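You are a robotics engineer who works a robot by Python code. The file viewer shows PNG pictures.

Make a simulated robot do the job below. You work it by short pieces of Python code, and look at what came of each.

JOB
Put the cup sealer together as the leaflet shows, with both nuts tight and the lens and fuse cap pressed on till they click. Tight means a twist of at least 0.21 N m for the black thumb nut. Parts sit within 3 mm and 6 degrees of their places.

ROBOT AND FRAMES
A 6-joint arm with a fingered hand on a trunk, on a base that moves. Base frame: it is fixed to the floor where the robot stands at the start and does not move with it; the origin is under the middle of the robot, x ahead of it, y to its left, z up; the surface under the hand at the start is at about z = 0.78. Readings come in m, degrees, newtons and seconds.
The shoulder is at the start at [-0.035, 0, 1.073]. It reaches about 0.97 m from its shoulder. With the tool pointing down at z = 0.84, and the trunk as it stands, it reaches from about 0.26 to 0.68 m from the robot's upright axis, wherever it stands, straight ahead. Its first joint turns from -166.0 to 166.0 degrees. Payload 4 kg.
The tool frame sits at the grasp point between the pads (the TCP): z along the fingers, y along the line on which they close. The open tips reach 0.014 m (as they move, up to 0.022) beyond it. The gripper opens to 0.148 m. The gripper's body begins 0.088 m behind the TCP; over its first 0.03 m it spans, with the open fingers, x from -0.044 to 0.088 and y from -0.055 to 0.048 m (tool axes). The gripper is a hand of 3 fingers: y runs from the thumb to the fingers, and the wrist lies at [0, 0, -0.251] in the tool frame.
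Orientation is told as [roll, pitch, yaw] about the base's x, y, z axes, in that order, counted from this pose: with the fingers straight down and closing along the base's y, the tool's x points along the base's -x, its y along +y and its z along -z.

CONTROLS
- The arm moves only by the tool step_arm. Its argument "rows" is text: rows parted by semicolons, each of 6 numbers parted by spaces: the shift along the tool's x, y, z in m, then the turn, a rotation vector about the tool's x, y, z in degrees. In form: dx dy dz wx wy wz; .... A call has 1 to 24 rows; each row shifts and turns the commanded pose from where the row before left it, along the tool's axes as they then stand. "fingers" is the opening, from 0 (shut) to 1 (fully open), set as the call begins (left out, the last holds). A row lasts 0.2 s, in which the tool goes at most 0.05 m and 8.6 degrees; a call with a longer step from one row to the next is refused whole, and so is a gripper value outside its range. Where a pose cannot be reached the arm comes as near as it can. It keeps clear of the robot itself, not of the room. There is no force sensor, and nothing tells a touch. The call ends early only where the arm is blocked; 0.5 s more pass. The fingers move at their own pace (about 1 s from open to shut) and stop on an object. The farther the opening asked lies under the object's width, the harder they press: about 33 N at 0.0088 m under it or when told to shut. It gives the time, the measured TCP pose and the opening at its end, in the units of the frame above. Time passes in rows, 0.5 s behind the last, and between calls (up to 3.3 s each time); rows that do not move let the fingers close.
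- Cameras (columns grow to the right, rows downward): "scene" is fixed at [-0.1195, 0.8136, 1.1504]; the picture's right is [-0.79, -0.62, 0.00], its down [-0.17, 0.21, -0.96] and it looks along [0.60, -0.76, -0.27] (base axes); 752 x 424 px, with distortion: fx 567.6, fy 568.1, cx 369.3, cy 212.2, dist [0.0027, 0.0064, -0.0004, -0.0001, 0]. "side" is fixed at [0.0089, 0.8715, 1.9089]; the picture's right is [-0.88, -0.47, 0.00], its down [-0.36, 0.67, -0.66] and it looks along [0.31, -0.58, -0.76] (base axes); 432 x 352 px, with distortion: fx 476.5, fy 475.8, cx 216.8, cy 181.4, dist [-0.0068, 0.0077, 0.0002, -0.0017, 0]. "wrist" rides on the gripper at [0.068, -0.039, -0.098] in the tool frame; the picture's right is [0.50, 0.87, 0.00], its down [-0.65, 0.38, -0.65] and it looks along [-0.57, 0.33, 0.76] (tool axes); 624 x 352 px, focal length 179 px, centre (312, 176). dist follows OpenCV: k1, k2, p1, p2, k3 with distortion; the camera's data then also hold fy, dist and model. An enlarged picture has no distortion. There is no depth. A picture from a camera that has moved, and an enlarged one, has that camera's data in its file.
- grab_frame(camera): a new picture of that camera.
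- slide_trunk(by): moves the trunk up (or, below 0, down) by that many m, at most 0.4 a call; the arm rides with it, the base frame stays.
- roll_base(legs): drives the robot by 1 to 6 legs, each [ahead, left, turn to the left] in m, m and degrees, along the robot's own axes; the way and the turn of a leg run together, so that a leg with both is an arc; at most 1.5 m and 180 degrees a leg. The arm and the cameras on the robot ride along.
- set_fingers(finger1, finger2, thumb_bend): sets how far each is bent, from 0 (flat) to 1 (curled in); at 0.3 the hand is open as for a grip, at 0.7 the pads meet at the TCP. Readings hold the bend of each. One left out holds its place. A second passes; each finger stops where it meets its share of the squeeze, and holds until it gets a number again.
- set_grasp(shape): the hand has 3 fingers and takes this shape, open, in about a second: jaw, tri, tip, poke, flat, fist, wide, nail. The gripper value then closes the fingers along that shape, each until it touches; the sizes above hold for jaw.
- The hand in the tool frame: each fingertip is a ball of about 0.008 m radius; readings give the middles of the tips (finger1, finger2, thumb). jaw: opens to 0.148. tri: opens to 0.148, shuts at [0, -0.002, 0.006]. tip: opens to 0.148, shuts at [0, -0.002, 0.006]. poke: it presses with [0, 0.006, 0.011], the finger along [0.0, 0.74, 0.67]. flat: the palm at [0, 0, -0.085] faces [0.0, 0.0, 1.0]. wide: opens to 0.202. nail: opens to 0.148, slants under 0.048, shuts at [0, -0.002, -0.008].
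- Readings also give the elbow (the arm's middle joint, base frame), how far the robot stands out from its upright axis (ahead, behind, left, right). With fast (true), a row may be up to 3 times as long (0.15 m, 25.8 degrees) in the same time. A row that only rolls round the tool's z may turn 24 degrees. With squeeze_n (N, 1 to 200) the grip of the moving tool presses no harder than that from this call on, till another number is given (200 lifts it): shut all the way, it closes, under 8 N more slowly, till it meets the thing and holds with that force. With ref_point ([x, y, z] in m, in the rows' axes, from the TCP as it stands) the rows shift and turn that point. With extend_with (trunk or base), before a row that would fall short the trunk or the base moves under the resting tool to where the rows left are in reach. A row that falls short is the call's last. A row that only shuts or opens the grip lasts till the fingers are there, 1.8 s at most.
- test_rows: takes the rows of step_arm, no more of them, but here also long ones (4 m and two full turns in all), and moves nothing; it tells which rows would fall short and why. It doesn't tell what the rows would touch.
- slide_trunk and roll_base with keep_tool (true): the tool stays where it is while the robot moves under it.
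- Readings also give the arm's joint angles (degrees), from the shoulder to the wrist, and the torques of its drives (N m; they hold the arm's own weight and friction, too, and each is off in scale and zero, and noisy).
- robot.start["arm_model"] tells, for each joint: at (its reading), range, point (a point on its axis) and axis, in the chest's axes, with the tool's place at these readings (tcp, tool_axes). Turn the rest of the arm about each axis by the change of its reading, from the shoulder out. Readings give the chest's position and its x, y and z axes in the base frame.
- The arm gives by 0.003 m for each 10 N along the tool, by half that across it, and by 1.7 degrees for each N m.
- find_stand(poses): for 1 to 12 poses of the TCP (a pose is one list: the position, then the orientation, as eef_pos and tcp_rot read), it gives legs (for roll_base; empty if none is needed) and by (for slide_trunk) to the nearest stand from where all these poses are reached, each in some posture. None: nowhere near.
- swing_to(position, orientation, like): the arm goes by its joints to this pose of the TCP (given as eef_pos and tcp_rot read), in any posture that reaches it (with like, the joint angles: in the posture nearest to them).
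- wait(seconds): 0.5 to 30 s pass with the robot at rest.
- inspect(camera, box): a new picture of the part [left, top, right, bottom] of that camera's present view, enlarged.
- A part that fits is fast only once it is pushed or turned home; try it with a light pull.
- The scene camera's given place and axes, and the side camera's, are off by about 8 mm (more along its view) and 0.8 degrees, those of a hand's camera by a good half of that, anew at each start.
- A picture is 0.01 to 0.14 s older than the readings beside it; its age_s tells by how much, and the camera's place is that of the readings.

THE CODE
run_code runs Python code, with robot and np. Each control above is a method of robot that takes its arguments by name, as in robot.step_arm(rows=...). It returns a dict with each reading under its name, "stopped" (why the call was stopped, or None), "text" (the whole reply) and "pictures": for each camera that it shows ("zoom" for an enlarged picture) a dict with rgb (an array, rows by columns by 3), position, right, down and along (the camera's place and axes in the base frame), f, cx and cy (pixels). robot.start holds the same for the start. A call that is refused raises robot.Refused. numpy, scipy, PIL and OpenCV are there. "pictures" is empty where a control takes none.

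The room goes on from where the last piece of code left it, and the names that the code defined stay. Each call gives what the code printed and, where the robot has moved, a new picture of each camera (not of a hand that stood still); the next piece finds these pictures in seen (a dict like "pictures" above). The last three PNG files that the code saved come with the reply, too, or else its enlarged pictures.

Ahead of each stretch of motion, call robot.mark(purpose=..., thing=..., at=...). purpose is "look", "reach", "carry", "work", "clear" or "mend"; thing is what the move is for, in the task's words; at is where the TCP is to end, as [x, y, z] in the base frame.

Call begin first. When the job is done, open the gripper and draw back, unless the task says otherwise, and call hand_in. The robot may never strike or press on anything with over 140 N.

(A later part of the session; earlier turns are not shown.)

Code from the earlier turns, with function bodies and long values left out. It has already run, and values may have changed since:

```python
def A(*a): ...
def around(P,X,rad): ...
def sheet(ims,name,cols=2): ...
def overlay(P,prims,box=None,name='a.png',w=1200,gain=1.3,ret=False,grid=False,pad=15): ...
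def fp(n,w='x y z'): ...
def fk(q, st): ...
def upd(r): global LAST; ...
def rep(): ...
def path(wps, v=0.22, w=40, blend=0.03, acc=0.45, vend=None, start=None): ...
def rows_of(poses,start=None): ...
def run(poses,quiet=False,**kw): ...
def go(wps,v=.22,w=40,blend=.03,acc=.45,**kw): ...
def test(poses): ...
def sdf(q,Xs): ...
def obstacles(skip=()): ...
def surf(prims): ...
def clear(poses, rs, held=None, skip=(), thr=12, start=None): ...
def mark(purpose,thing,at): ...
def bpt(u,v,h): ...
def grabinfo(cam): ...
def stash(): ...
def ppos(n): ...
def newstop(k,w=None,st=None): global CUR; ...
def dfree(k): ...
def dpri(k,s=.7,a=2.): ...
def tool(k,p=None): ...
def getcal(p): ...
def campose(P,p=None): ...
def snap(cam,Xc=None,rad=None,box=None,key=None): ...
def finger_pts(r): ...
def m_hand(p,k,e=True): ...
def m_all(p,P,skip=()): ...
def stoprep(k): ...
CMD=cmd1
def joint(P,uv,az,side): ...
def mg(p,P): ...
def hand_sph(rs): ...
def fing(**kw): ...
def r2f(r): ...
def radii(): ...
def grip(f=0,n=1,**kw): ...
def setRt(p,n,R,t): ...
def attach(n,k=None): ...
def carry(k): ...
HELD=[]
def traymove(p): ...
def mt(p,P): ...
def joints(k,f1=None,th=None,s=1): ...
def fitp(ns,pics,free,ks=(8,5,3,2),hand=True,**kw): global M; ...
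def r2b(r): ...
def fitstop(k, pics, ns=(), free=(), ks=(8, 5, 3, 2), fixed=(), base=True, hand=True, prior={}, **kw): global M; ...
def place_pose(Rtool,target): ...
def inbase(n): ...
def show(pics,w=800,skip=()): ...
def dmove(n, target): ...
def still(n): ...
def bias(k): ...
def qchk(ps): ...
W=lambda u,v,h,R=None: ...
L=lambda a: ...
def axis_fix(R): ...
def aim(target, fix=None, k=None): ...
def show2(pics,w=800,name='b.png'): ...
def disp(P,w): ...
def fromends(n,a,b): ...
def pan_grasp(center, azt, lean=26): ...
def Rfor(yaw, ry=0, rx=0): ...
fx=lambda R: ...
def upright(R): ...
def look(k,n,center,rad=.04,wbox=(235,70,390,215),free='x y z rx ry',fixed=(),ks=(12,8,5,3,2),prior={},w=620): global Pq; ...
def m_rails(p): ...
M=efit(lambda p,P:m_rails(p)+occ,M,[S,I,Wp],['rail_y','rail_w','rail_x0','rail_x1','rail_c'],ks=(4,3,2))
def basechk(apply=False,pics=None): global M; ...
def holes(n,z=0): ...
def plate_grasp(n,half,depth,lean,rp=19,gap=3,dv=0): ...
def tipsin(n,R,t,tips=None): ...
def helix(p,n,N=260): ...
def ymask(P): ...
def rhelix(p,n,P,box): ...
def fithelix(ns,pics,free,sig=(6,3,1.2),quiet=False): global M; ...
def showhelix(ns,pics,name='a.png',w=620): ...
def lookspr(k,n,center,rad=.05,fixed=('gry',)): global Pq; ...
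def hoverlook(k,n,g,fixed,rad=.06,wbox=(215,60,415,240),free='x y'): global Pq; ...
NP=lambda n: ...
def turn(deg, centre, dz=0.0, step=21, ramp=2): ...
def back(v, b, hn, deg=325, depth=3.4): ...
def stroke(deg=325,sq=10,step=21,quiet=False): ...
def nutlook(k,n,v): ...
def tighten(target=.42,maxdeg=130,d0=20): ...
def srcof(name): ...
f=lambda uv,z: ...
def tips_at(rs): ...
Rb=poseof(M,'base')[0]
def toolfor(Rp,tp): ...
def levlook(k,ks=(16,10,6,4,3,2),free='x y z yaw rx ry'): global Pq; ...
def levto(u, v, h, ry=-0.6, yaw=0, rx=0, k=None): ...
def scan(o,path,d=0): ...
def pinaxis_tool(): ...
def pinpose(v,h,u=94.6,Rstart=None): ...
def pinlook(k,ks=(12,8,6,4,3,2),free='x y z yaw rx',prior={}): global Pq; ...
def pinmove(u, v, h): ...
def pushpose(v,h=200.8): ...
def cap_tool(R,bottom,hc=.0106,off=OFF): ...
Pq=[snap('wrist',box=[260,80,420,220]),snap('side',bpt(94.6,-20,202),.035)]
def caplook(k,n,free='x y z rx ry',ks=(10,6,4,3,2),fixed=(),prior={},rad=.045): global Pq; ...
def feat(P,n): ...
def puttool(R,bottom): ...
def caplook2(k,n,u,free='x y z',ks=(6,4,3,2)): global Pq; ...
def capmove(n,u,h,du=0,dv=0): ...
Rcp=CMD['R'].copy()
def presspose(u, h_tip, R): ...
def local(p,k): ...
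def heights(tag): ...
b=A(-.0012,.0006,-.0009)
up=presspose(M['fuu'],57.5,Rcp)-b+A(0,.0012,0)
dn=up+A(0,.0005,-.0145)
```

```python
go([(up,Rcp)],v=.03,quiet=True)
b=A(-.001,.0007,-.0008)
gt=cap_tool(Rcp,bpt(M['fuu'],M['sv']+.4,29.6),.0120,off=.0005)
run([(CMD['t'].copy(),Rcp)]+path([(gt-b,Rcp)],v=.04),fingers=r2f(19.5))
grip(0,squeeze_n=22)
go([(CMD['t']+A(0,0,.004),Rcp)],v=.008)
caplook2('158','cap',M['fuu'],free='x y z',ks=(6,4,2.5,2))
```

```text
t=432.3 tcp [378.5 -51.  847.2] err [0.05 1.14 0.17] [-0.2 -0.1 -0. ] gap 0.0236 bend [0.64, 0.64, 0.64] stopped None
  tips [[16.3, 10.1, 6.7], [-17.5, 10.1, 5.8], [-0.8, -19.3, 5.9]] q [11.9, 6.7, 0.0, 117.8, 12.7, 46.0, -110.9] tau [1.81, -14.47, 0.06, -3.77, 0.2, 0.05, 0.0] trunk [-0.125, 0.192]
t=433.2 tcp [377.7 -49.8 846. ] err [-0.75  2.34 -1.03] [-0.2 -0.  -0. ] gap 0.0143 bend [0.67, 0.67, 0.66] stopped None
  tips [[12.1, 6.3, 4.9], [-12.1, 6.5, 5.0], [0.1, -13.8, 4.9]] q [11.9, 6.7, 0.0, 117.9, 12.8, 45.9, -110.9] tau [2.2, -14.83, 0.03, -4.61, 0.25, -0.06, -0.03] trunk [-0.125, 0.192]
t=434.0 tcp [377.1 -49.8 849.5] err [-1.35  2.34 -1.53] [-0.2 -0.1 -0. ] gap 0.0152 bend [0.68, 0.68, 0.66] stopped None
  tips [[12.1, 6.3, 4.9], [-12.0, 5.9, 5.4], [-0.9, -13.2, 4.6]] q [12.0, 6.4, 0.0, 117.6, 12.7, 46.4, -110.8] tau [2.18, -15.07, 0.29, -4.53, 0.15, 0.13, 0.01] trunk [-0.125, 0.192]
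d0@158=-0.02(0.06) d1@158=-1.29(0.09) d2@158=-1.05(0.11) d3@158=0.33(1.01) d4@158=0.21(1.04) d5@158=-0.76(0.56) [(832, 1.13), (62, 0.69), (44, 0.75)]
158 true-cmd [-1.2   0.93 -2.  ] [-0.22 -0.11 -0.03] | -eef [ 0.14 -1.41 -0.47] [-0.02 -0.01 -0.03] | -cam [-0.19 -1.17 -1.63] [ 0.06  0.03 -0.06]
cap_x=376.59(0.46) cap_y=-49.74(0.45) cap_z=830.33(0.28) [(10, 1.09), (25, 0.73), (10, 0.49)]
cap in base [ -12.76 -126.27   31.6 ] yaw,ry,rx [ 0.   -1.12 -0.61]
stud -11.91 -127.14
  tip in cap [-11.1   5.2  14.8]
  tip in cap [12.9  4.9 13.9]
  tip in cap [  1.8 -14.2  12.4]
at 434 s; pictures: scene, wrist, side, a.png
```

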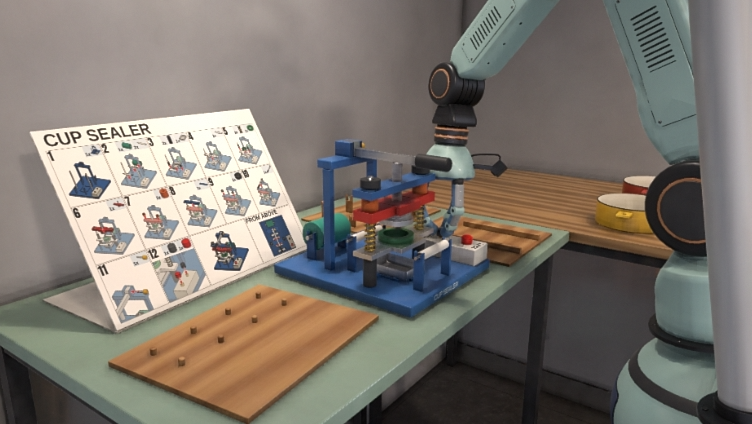

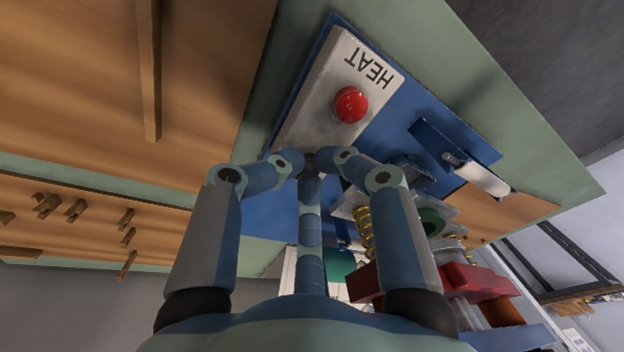

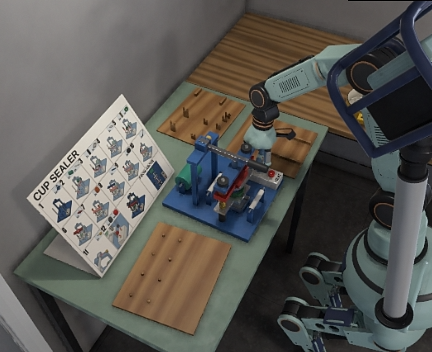

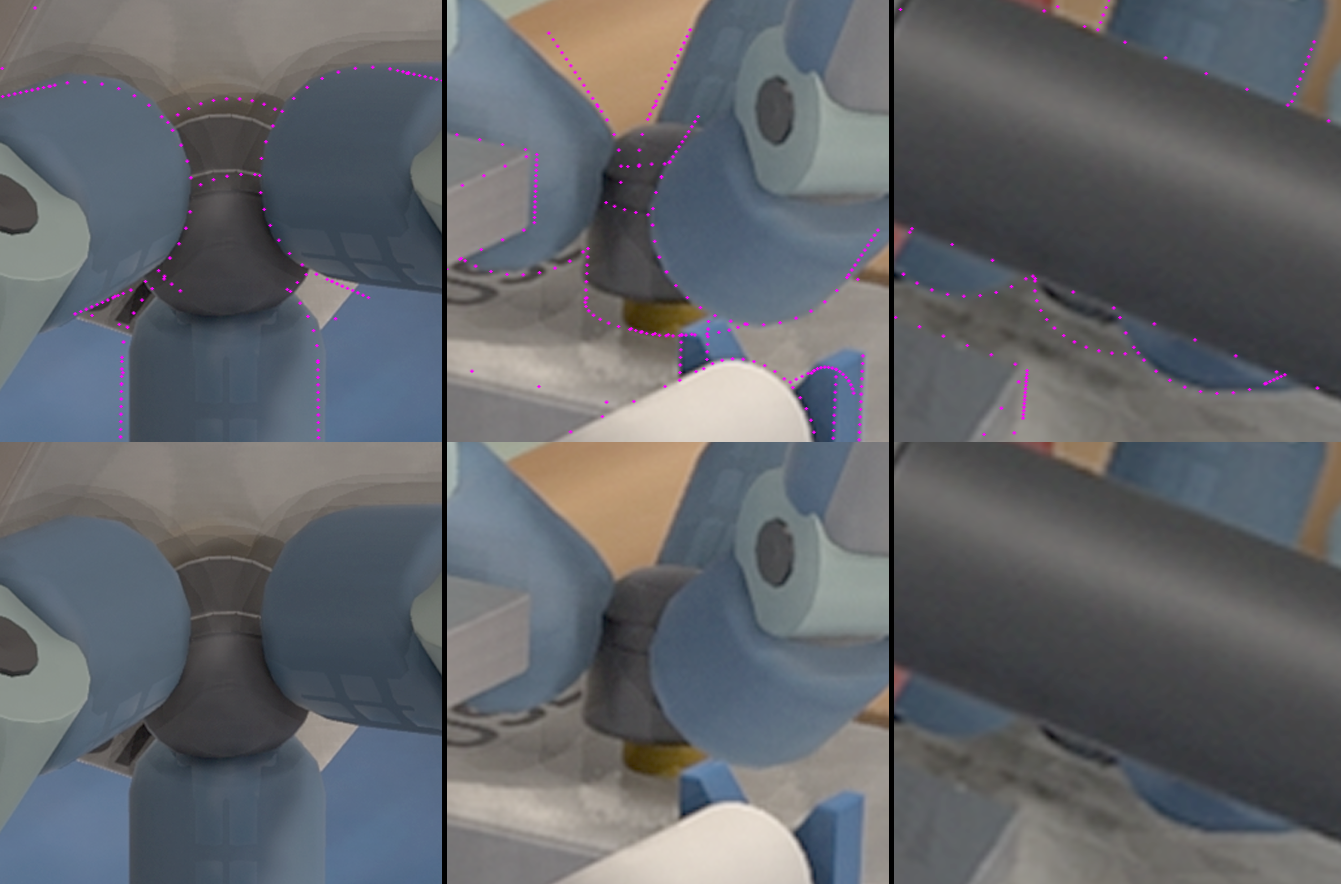

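```python
setRt(M,'cap',Rb,bpt(M['fuu'],M['sv']+.3,34.2))
fitp(['cap'],Pq,fp('cap','x y z'),ks=(6,4,2.5,2));inbase('cap');attach('cap','158')
mark('mend','fuse cap',CMD['t']+A(0,0,.022))
t0=CMD['t'].copy();b=A(-.001,.0007,-.0012)
ps=path([(t0+A(0,0,.022),Rcp)],v=.035);clear([(t+b,R) for t,R in ps],[14,14,13],thr=10,skip=('cap',),start=(t0+b,Rcp))
run(ps)
caplook2('159','cap',M['fuu'],free='x y z',ks=(6,4,2.5,2));fitp(['cap'],Pq,fp('cap','x y z rx ry'),ks=(2.5,2));inbase('cap')
sheet([overlay(P,m_all(M,P),[int(x) for x in around(P,bpt(M['fuu'],M['sv'],56),.022)],w=560,ret=True,gain=2.2) for P in Pq],'b.png',3)
```

```text
cap_x=377.49(0.26) cap_y=-51.00(0.23) cap_z=832.75(0.19) [(20, 0.73), (23, 0.39), (8, 0.28)]
cap in base [ -11.86 -127.53   34.01] yaw,ry,rx [0. 0. 0.]
rows 4 near: ['blu/palm-95 2.4 @0.5', 'base89/pad270 2.6 @0.5', 'base87/pad270 4.8 @0.5', 'nutB/palm-95 6.9 @2.5', 'red/knuckle150 9.4 @2.5']
t=435.0 tcp [377.3 -49.6 872.3] err [-1.15  2.54 -0.73] [-0.2 -0.1 -0.1] gap 0.0152 bend [0.68, 0.68, 0.66] stopped None
  tips [[11.3, 5.6, 4.3], [-12.0, 5.9, 5.4], [-0.9, -13.2, 4.6]] q [12.1, 4.2, 0.0, 116.3, 12.0, 49.8, -109.9] tau [2.03, -14.97, 0.25, -4.98, 0.13, 0.12, 0.02] trunk [-0.125, 0.192]
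d0@159=-0.25(0.07) d1@159=-0.94(0.09) d2@159=-0.66(0.12) d3@159=-0.59(0.97) d4@159=-0.90(0.91) d5@159=0.87(0.51) [(1153, 1.09), (59, 1.01), (36, 0.79)]
159 true-cmd [-1.35  0.95 -1.76] [-0.21 -0.12 -0.06] | -eef [-0.2  -1.59 -1.03] [-0.01 -0.02  0.04] | -cam [-0.29 -0.29 -0.29] [-0.05 -0.08  0.06]
cap_x=377.12(0.29) cap_y=-50.22(0.47) cap_z=855.15(0.28) [(13, 1.04), (24, 0.47), (6, 0.34)]
in hand [ 0.01 -0.94 16.12]
cap in base [ -12.22 -126.74   56.41] yaw,ry,rx [-0.02 -0.01  0.01]
stud -11.91 -127.14
  tip in cap [-11.3   5.1  12.5]
  tip in cap [12.   5.5 11.5]
  tip in cap [  0.9 -13.5  10. ]
cap_x=377.36(0.34) cap_y=-50.23(0.52) cap_z=854.96(0.27) cap_rx=1.63(2.42) cap_ry=-2.09(2.28) [(16, 1.11), (25, 0.36), (6, 0.35)]
cap in base [ -11.99 -126.76   56.22] yaw,ry,rx [-0.02 -2.09  1.63]
at 435 s; pictures: scene, wrist, side, a.png, b.png
```

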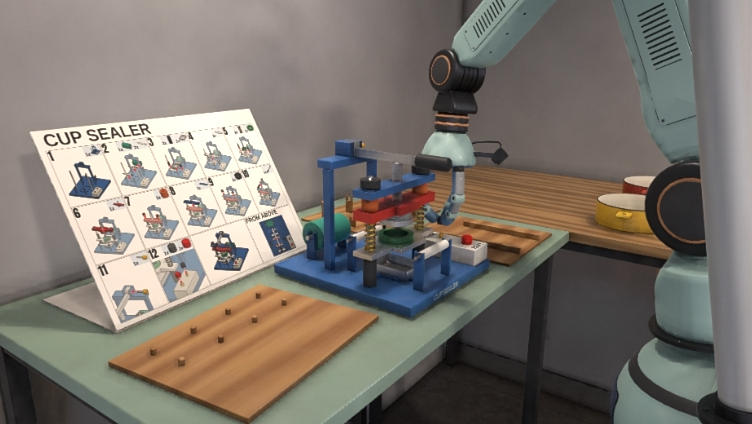

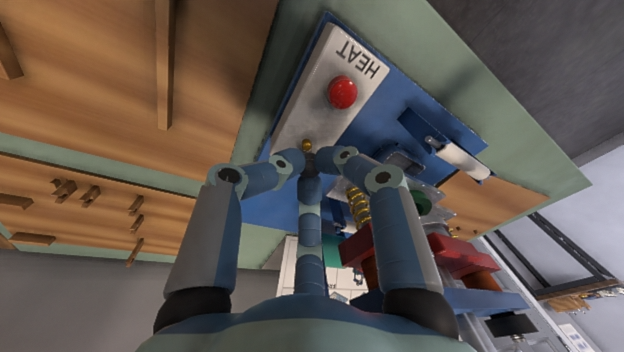

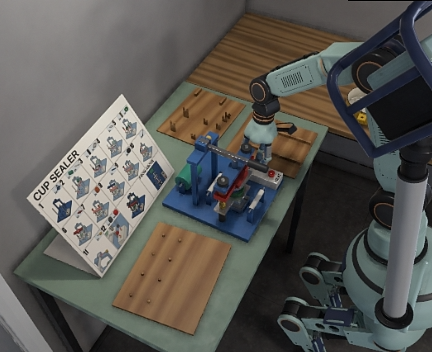

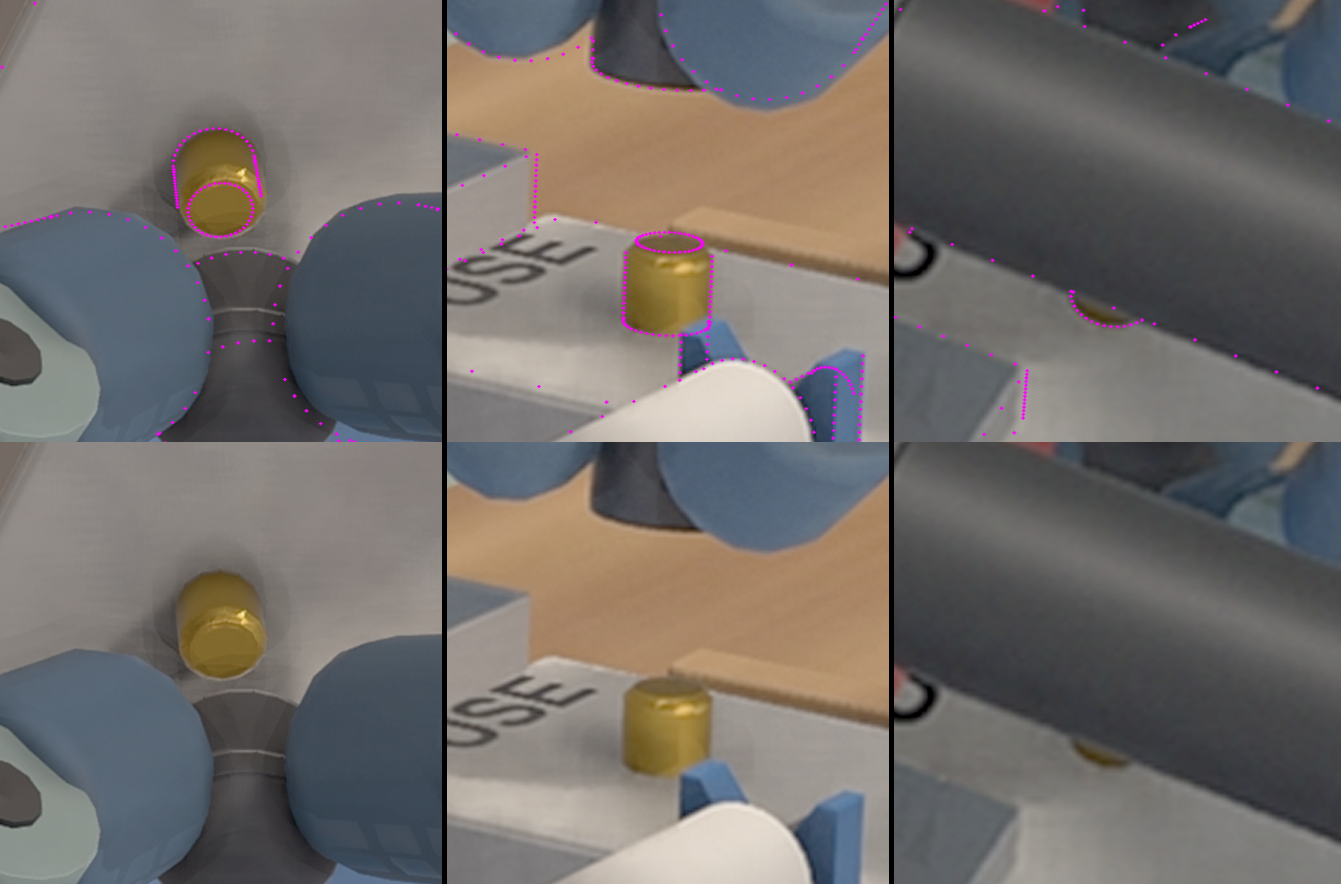

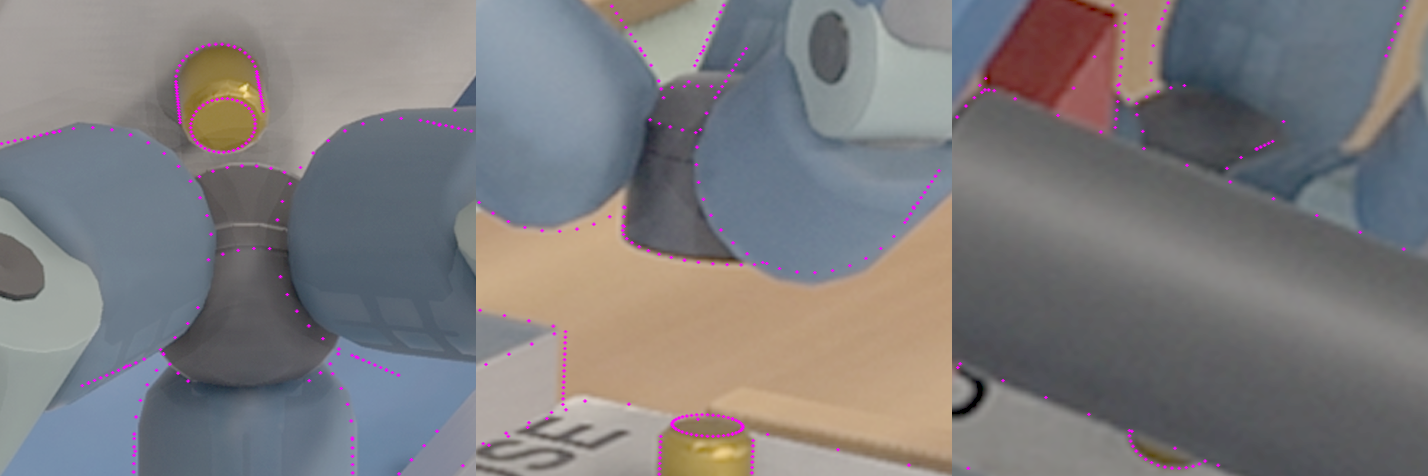

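```python
attach('cap','159')
go([(capmove('cap',M['fuu'],38.8,dv=.3),Rcp)],v=.035)
caplook2('160','cap',M['fuu'],free='x y z',ks=(6,4,2.5,2));fitp(['cap'],Pq,fp('cap','x y z rx ry'),ks=(2.5,2));inbase('cap');attach('cap','160')
```

```text
t=435.9 tcp [377.6 -50.3 855.8] err [-0.92  1.92  0.19] [-0.1 -0.  -0.1] gap 0.0152 bend [0.68, 0.68, 0.66] stopped None
  tips [[11.3, 5.6, 4.3], [-12.0, 5.9, 5.4], [0.2, -12.2, 3.5]] q [12.0, 5.9, 0.0, 117.2, 12.5, 47.4, -110.6] tau [2.12, -15.5, 0.02, -4.14, 0.22, 0.0, -0.05] trunk [-0.125, 0.192]
d0@160=0.40(0.06) d1@160=-0.54(0.10) d2@160=-0.13(0.12) d3@160=-0.56(1.05) d4@160=0.08(0.96) d5@160=1.85(0.58) [(975, 1.1), (55, 0.85), (27, 0.66)]
160 true-cmd [-1.1   0.9  -0.42] [-0.16  0.07  0.02] | -eef [-0.17 -1.02 -0.61] [-0.06  0.07  0.12] | -cam [ 0.97 -0.07  0.35] [-0.01 -0.07  0.1 ]
cap_x=377.90(0.27) cap_y=-51.05(0.29) cap_z=838.64(0.20) [(16, 0.57), (25, 0.34), (0, 0)]
in hand [-0.5  -1.71 16.46]
cap in base [ -11.45 -127.58   39.91] yaw,ry,rx [ 0.05 -1.89  1.69]
stud -11.91 -127.14
  tip in cap [-11.3   6.2  13.2]
  tip in cap [11.9  6.6 11.3]
  tip in cap [ -0.3 -11.6  12. ]
cap_x=377.98(0.33) cap_y=-51.28(0.45) cap_z=838.75(0.23) cap_rx=0.09(2.28) cap_ry=-1.96(2.00) [(15, 0.58), (26, 0.4), (0, 0)]
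cap in base [ -11.37 -127.8    40.01] yaw,ry,rx [ 0.05 -1.96  0.09]
at 436 s; pictures: scene, wrist, side, a.png
```

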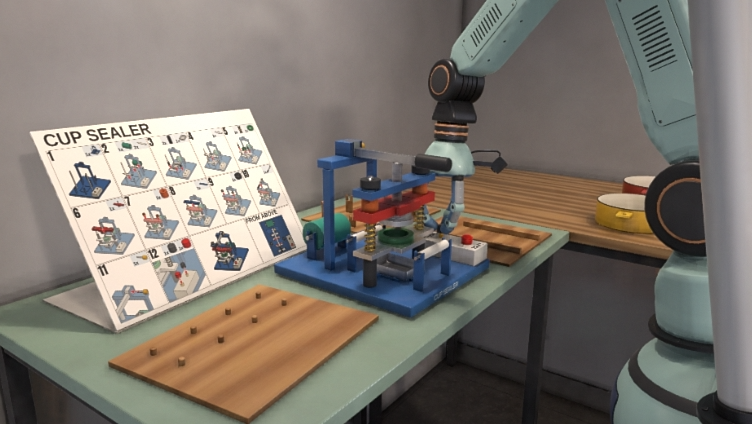

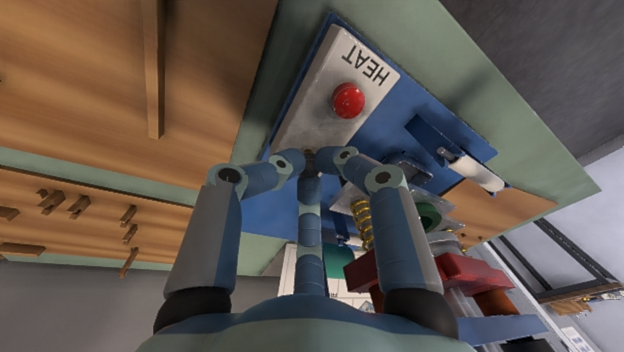

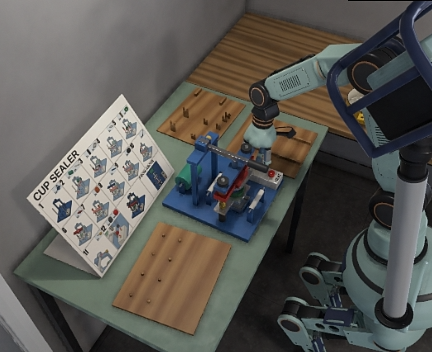

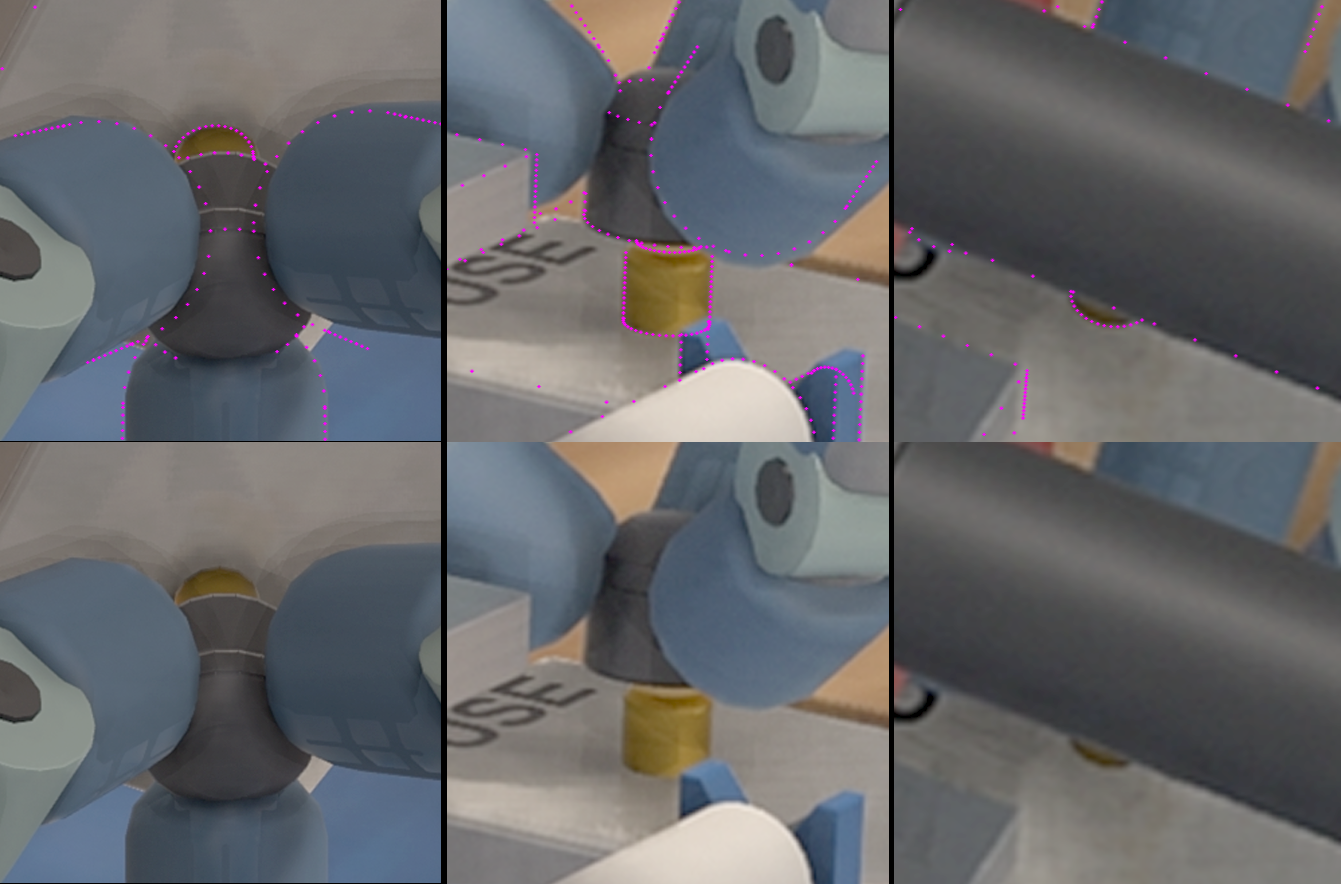

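```python
go([(capmove('cap',M['fuu'],38.6,dv=.2),Rcp),(capmove('cap',M['fuu'],33.,dv=.2),Rcp)],v=.01,blend=.0005)
caplook2('161','cap',M['fuu'],free='x y z',ks=(8,6,4,2.5,2))
```

```text
t=437.0 tcp [377.5 -49.2 849.3] err [-0.49  2.15  0.7 ] [-0.1 -0.  -0.1] gap 0.0152 bend [0.68, 0.68, 0.66] stopped None
  tips [[11.3, 5.6, 4.3], [-12.0, 5.9, 5.4], [0.2, -12.2, 3.5]] q [11.9, 6.5, 0.0, 117.8, 12.7, 46.2, -110.8] tau [1.94, -14.61, 0.34, -3.81, 0.32, 0.14, 0.0] trunk [-0.125, 0.192]
d0@161=0.02(0.06) d1@161=-0.46(0.10) d2@161=-0.95(0.13) d3@161=-0.66(1.07) d4@161=0.70(1.06) d5@161=1.58(0.59) [(815, 1.11), (58, 0.66), (47, 0.74)]
161 true-cmd [-1.12  0.71 -0.75] [-0.18  0.03  0.01] | -eef [-0.63 -1.45 -1.45] [-0.08  0.03  0.11] | -cam [ 0.67  0.52 -0.45] [0.   0.05 0.07]
cap_x=377.28(0.27) cap_y=-50.37(0.33) cap_z=831.78(0.23) [(17, 0.72), (26, 0.48), (8, 0.06)]
in hand [-0.42 -1.64 15.99]
cap in base [ -12.06 -126.9    33.04] yaw,ry,rx [ 0.05 -2.    0.07]
stud -11.91 -127.14
  tip in cap [-11.3   5.8  12.9]
  tip in cap [12.   6.2 11. ]
  tip in cap [ -0.2 -12.   11.2]
at 437 s; pictures: scene, wrist, side, a.png
```

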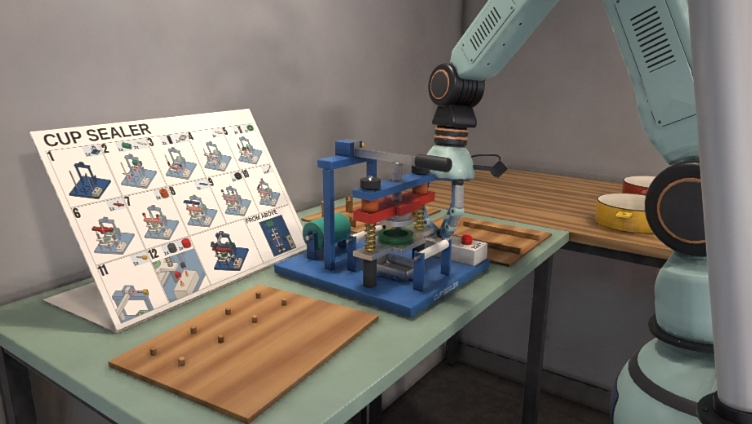

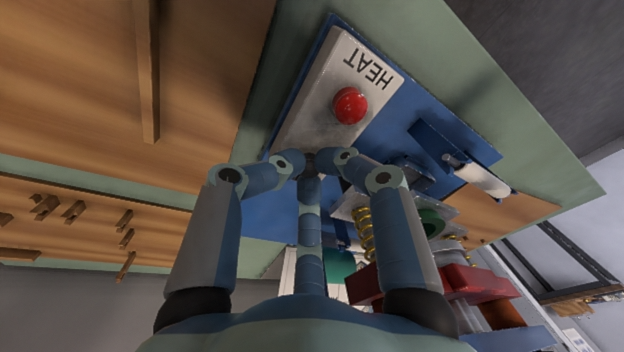

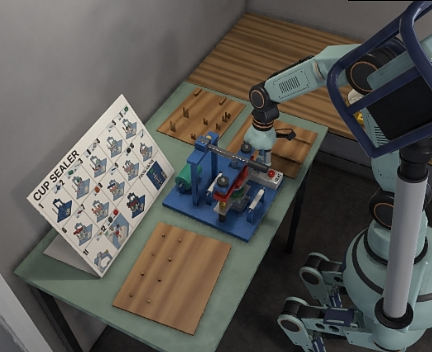

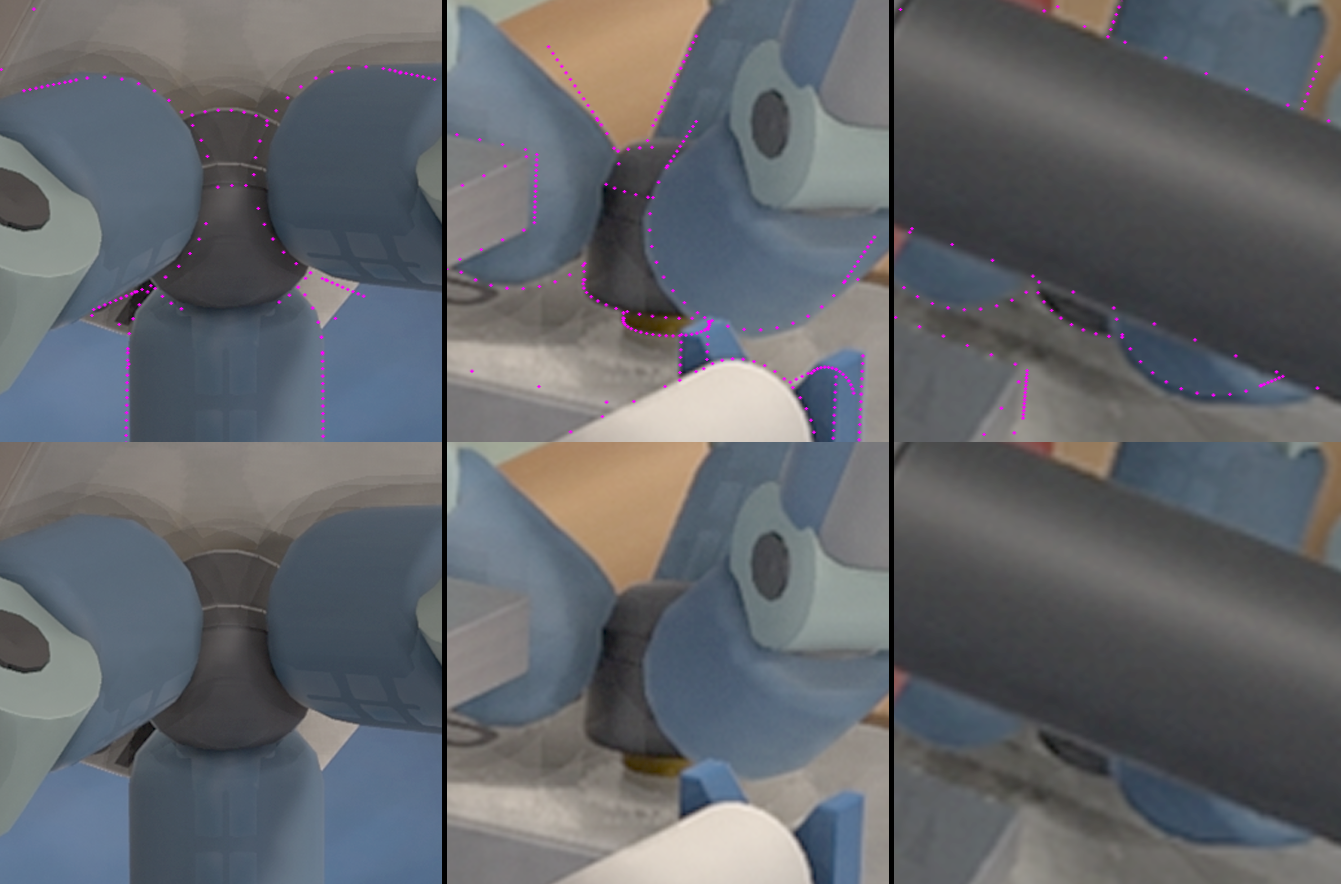

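```python
HELD.clear();b=A(-.0012,.0006,-.0009)
grip(r2f(20),squeeze_n=15)
up=presspose(M['fuu'],57.5,Rcp)-b+A(0,.0012,0);dn=up+A(0,.0005,-.016)
go([(CMD['t']+A(0,0,.006),Rcp),(up,Rcp)],v=.04,blend=.002)
setRt(M,'cap',Rb,bpt(M['fuu'],M['sv']+.4,31.1))
caplook2('162','cap',M['fuu'],free='x y z',ks=(8,6,4,2.5,2))
assert abs(((ppos('cap')-bpt(0,0,0))@Rb*1e3)[2]-31)<1.3
mark('work','fuse cap',dn)
run([(up,Rcp)]*2+path([(dn,Rcp)],v=.014,start=(up,Rcp)),fingers=0,squeeze_n=15)
caplook2('163','cap',M['fuu'],free='x y z',ks=(10,6,4,2.5,2))
```

```text
t=438.3 tcp [377.5 -49.1 849.4] err [-0.49  2.25  0.8 ] [-0.1 -0.1 -0. ] gap 0.0234 bend [0.64, 0.64, 0.64] stopped None
  tips [[17.2, 9.8, 6.0], [-16.9, 9.6, 6.3], [-0.1, -19.0, 5.9]] q [11.9, 6.5, 0.0, 117.8, 12.7, 46.2, -110.8] tau [2.12, -14.83, -0.04, -4.37, 0.21, 0.07, -0.05] trunk [-0.125, 0.192]
t=439.2 tcp [378.  -51.7 862.9] err [-0.66  2.2  -0.19] [-0.1 -0.1 -0.1] gap 0.0245 bend [0.64, 0.64, 0.63] stopped None
  tips [[17.2, 9.8, 6.0], [-16.9, 9.6, 6.3], [0.5, -20.1, 5.3]] q [12.4, 5.2, 0.0, 116.8, 12.4, 48.5, -110.7] tau [2.51, -14.8, 0.29, -4.68, 0.17, 0.18, -0.06] trunk [-0.125, 0.192]
d0@162=0.09(0.06) d1@162=-0.74(0.08) d2@162=-1.00(0.12) d3@162=-1.52(1.01) d4@162=0.49(0.94) d5@162=2.14(0.49) [(1109, 0.91), (67, 0.92), (43, 1.0)]
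162 true-cmd [-1.15  0.28 -1.3 ] [-0.19 -0.04  0.04] | -eef [-0.5  -1.92 -1.11] [-0.09  0.06  0.14] | -cam [ 0.68  0.45 -0.89] [-0.08 -0.01  0.1 ]
cap_x=377.38(0.11) cap_y=-50.18(0.10) cap_z=829.83(0.15) [(82, 0.72), (73, 0.47), (17, 0.3)]
cap in base [ -11.97 -126.71   31.09] yaw,ry,rx [0. 0. 0.]
stud -11.91 -127.14
  tip in cap [-17.1   7.   27.2]
  tip in cap [17.   6.9 26.9]
  tip in cap [ -0.4 -22.8  24.3]
t=441.9 tcp [377.2 -52.6 858.3] err [-1.46  0.8  11.21] [-0.3 -0.4 -0.1] gap 0.0 bend [0.71, 0.71, 0.7] stopped None
  tips [[4.2, 2.2, 6.5], [-5.9, 1.8, 6.1], [-0.2, -6.5, 5.2]] q [12.2, 5.6, 0.0, 117.0, 12.6, 47.7, -110.8] tau [0.6, -1.08, 0.1, 3.72, -0.07, -0.71, -0.02] trunk [-0.125, 0.192]
d0@163=-0.20(0.07) d1@163=-0.38(0.09) d2@163=0.12(0.13) d3@163=0.68(1.14) d4@163=-0.18(1.00) d5@163=1.31(0.60) [(937, 1.03), (48, 1.54), (18, 0.3)]
163 true-cmd [-1.55  0.96 11.66] [-0.17 -0.36  0.02] | -eef [-0.1   0.16  0.46] [0.13 0.05 0.12] | -cam [-0.29 -0.93 -0.23] [-0.05 -0.07  0.03]
cap_x=377.37(0.23) cap_y=-50.45(0.38) cap_z=828.49(0.23) [(19, 1.41), (64, 0.43), (20, 0.49)]
cap in base [ -11.98 -126.98   29.75] yaw,ry,rx [0. 0. 0.]
stud -11.91 -127.14
  tip in cap [-4.4  1.  24. ]
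  tip in cap [ 5.7  0.5 24.5]
  tip in cap [-0.  -7.8 24.3]
at 442 s; pictures: scene, wrist, side, a.png
```

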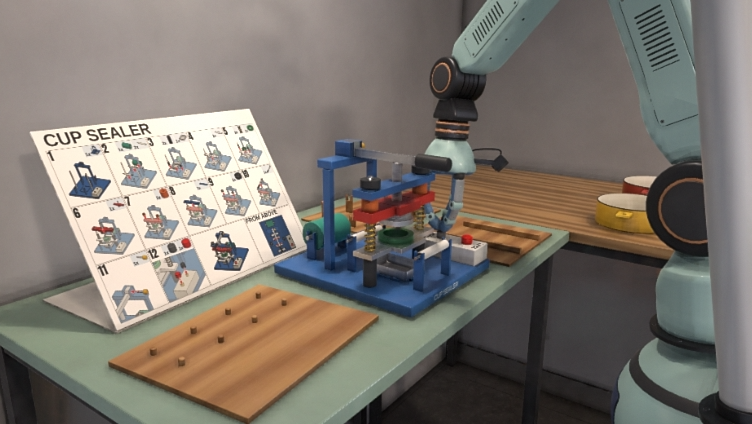

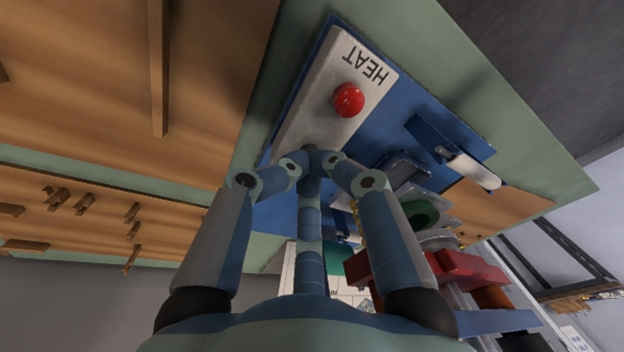

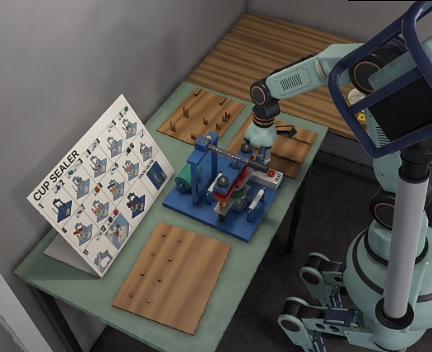

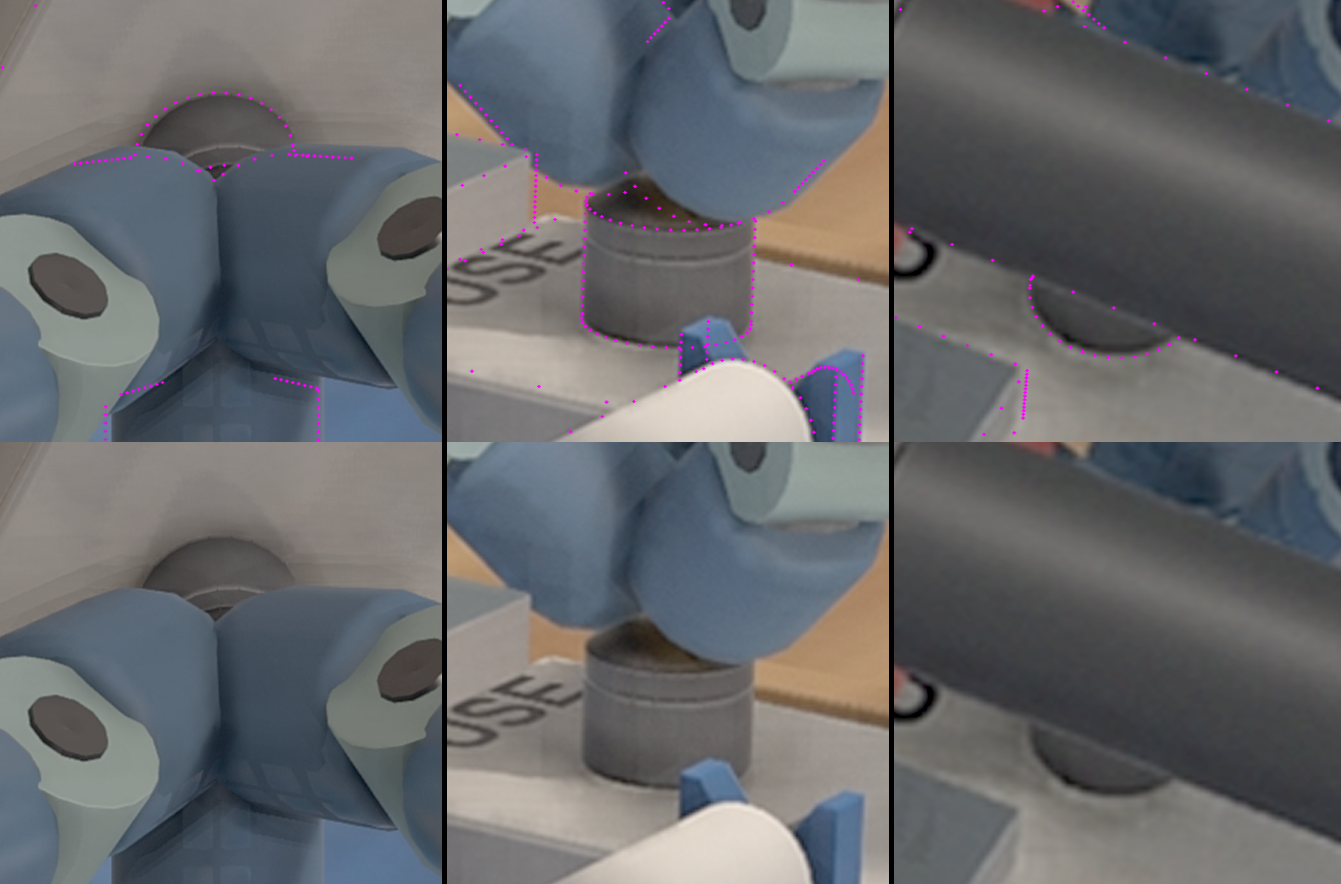

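```python
go([(up,Rcp)],v=.03,quiet=True)
b=A(-.0011,.0007,-.0008)
gt=cap_tool(Rcp,bpt(M['fuu'],M['sv']+.4,29.6),.0122,off=.0005)
run([(CMD['t'].copy(),Rcp)]+path([(gt-b,Rcp)],v=.04),fingers=r2f(19.5))
grip(0,squeeze_n=8)
caplook2('164','cap',M['fuu'],free='x y z',ks=(6,4,2.5,2))
```

```text
t=444.6 tcp [377.9 -50.2 847.5] err [-0.65  1.94  0.27] [-0.2 -0.1 -0.2] gap 0.022 bend [0.64, 0.63, 0.64] stopped None
  tips [[16.5, 10.4, 5.8], [-17.0, 10.4, 6.6], [0.0, -19.5, 5.2]] q [11.9, 6.7, 0.0, 117.8, 12.7, 45.9, -110.9] tau [1.84, -13.05, 0.38, -3.23, 0.13, 0.22, -0.02] trunk [-0.125, 0.192]
t=445.6 tcp [378.8 -50.4 845.2] err [ 0.25  1.74 -2.03] [-0.2 -0.1 -0.1] gap 0.0126 bend [0.67, 0.67, 0.66] stopped None
  tips [[12.1, 6.4, 6.4], [-13.0, 7.5, 6.2], [0.0, -14.1, 4.7]] q [11.9, 6.7, 0.0, 117.9, 12.7, 45.8, -110.8] tau [1.87, -14.13, 0.55, -3.83, 0.29, 0.16, -0.06] trunk [-0.125, 0.192]
d0@164=-0.94(0.05) d1@164=-0.36(0.10) d2@164=0.22(0.12) d3@164=-0.22(1.01) d4@164=1.56(1.01) d5@164=1.50(0.56) [(817, 1.08), (61, 0.51), (48, 0.47)]
164 true-cmd [-1.65  0.82 -1.55] [-0.28  0.    0.01] | -eef [-1.9  -0.92  0.48] [-0.08  0.1   0.11] | -cam [ 0.02  0.2  -0.05] [0.06 0.07 0.06]
cap_x=377.15(0.21) cap_y=-50.59(0.19) cap_z=828.69(0.19) [(27, 1.55), (28, 0.3), (10, 0.25)]
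cap in base [ -12.2  -127.12   29.95] yaw,ry,rx [0. 0. 0.]
stud -11.91 -127.14
  tip in cap [-12.4   6.4  11.4]
  tip in cap [12.7  7.5 11.7]
  tip in cap [ -0.3 -14.2  10.7]
at 446 s; pictures: scene, wrist, side, a.png
```

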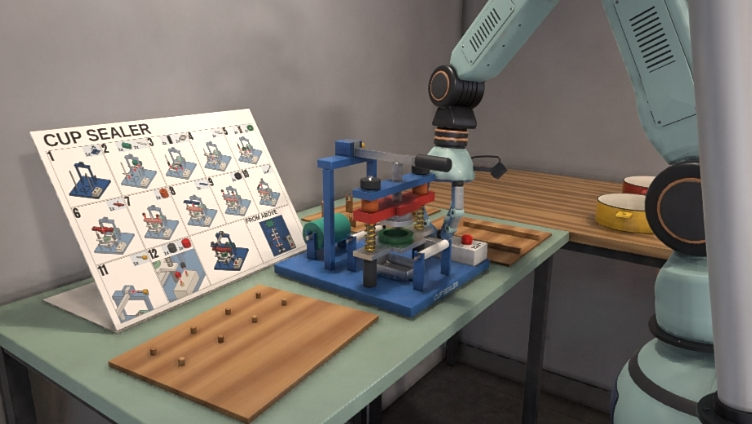

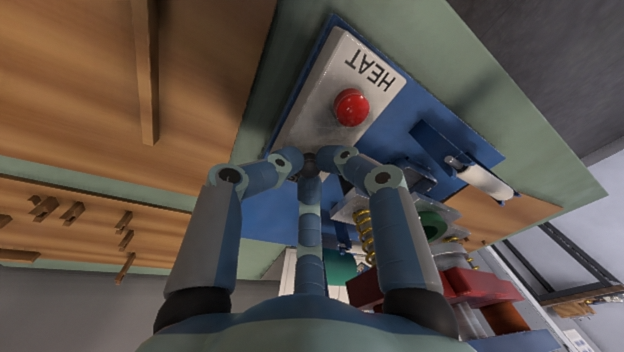

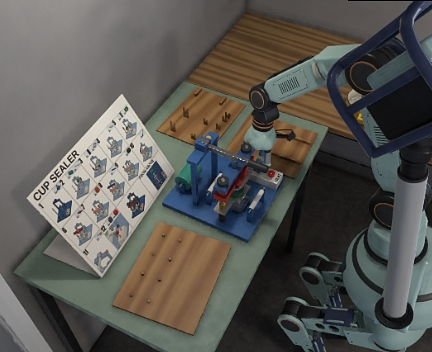

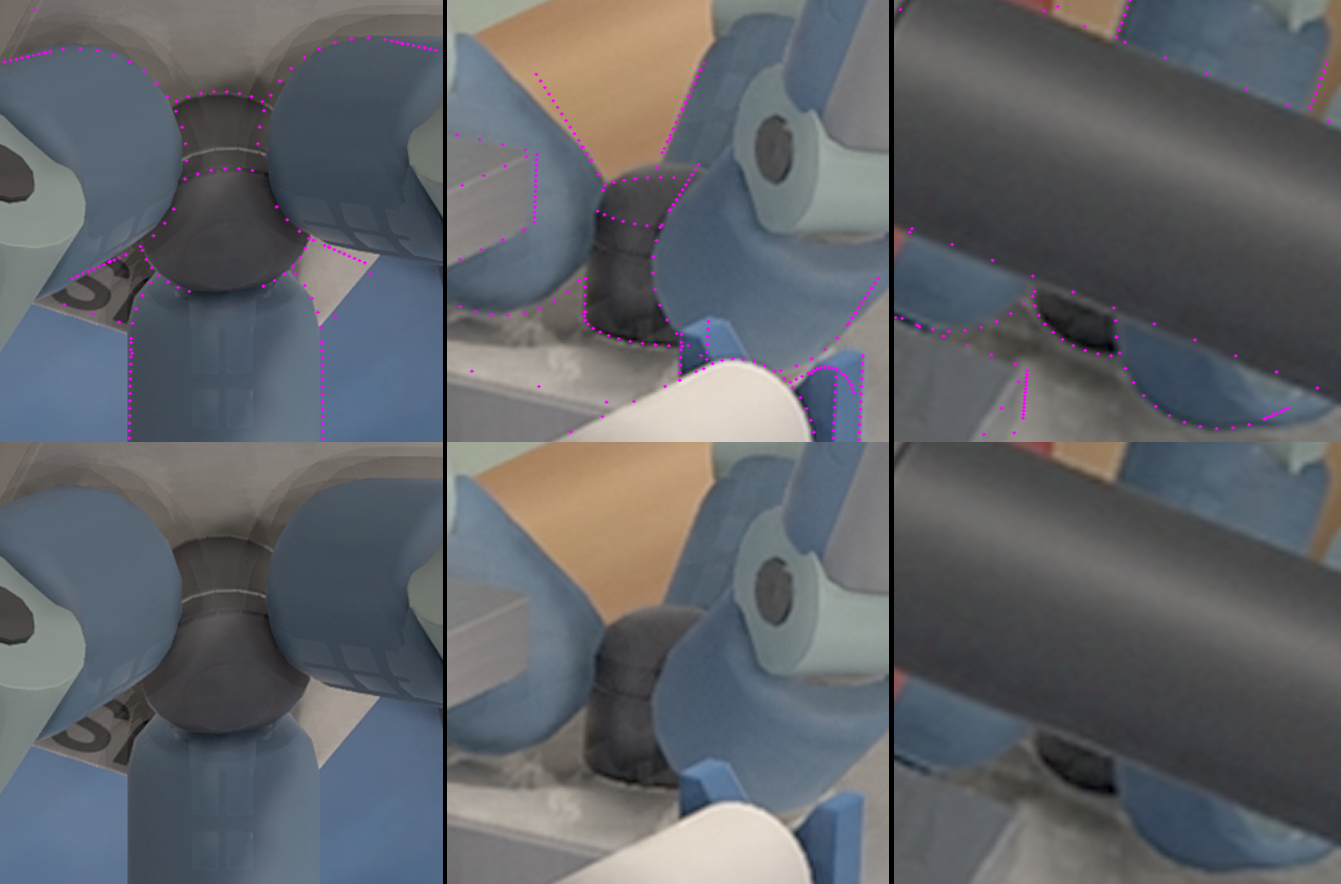

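```python
go([(CMD['t']+A(0,0,.002),Rcp)],v=.006)
caplook2('165','cap',M['fuu'],free='x y z',ks=(6,4,2.5,2))
```

```text
t=446.3 tcp [377.3 -50.8 846.9] err [-1.25  1.34 -2.33] [-0.2 -0.  -0.1] gap 0.0122 bend [0.67, 0.67, 0.66] stopped None
  tips [[11.6, 6.0, 5.8], [-12.0, 7.0, 5.6], [0.2, -13.9, 6.6]] q [11.8, 6.7, 0.0, 117.8, 12.6, 46.0, -110.7] tau [1.48, -16.4, 0.17, -6.13, 0.53, -0.15, -0.01] trunk [-0.125, 0.192]
d0@165=-0.15(0.06) d1@165=-0.09(0.10) d2@165=-1.31(0.12) d3@165=-1.30(1.02) d4@165=0.92(1.00) d5@165=1.29(0.55) [(816, 1.08), (47, 1.14), (44, 1.1)]
165 true-cmd [-1.54  0.98 -2.92] [-0.26  0.06  0.01] | -eef [-0.29 -0.36 -0.59] [-0.06  0.07  0.11] | -cam [-0.    0.18 -2.04] [-0.09  0.04  0.04]
cap_x=377.18(0.22) cap_y=-50.58(0.21) cap_z=828.67(0.20) [(23, 1.65), (24, 0.3), (9, 0.2)]
cap in base [ -12.17 -127.1    29.93] yaw,ry,rx [0. 0. 0.]
stud -11.91 -127.14
  tip in cap [-11.8   6.1  12.6]
  tip in cap [11.8  7.  12.9]
  tip in cap [ -0.4 -13.6   9.5]
at 446 s; pictures: scene, wrist, side, a.png
```

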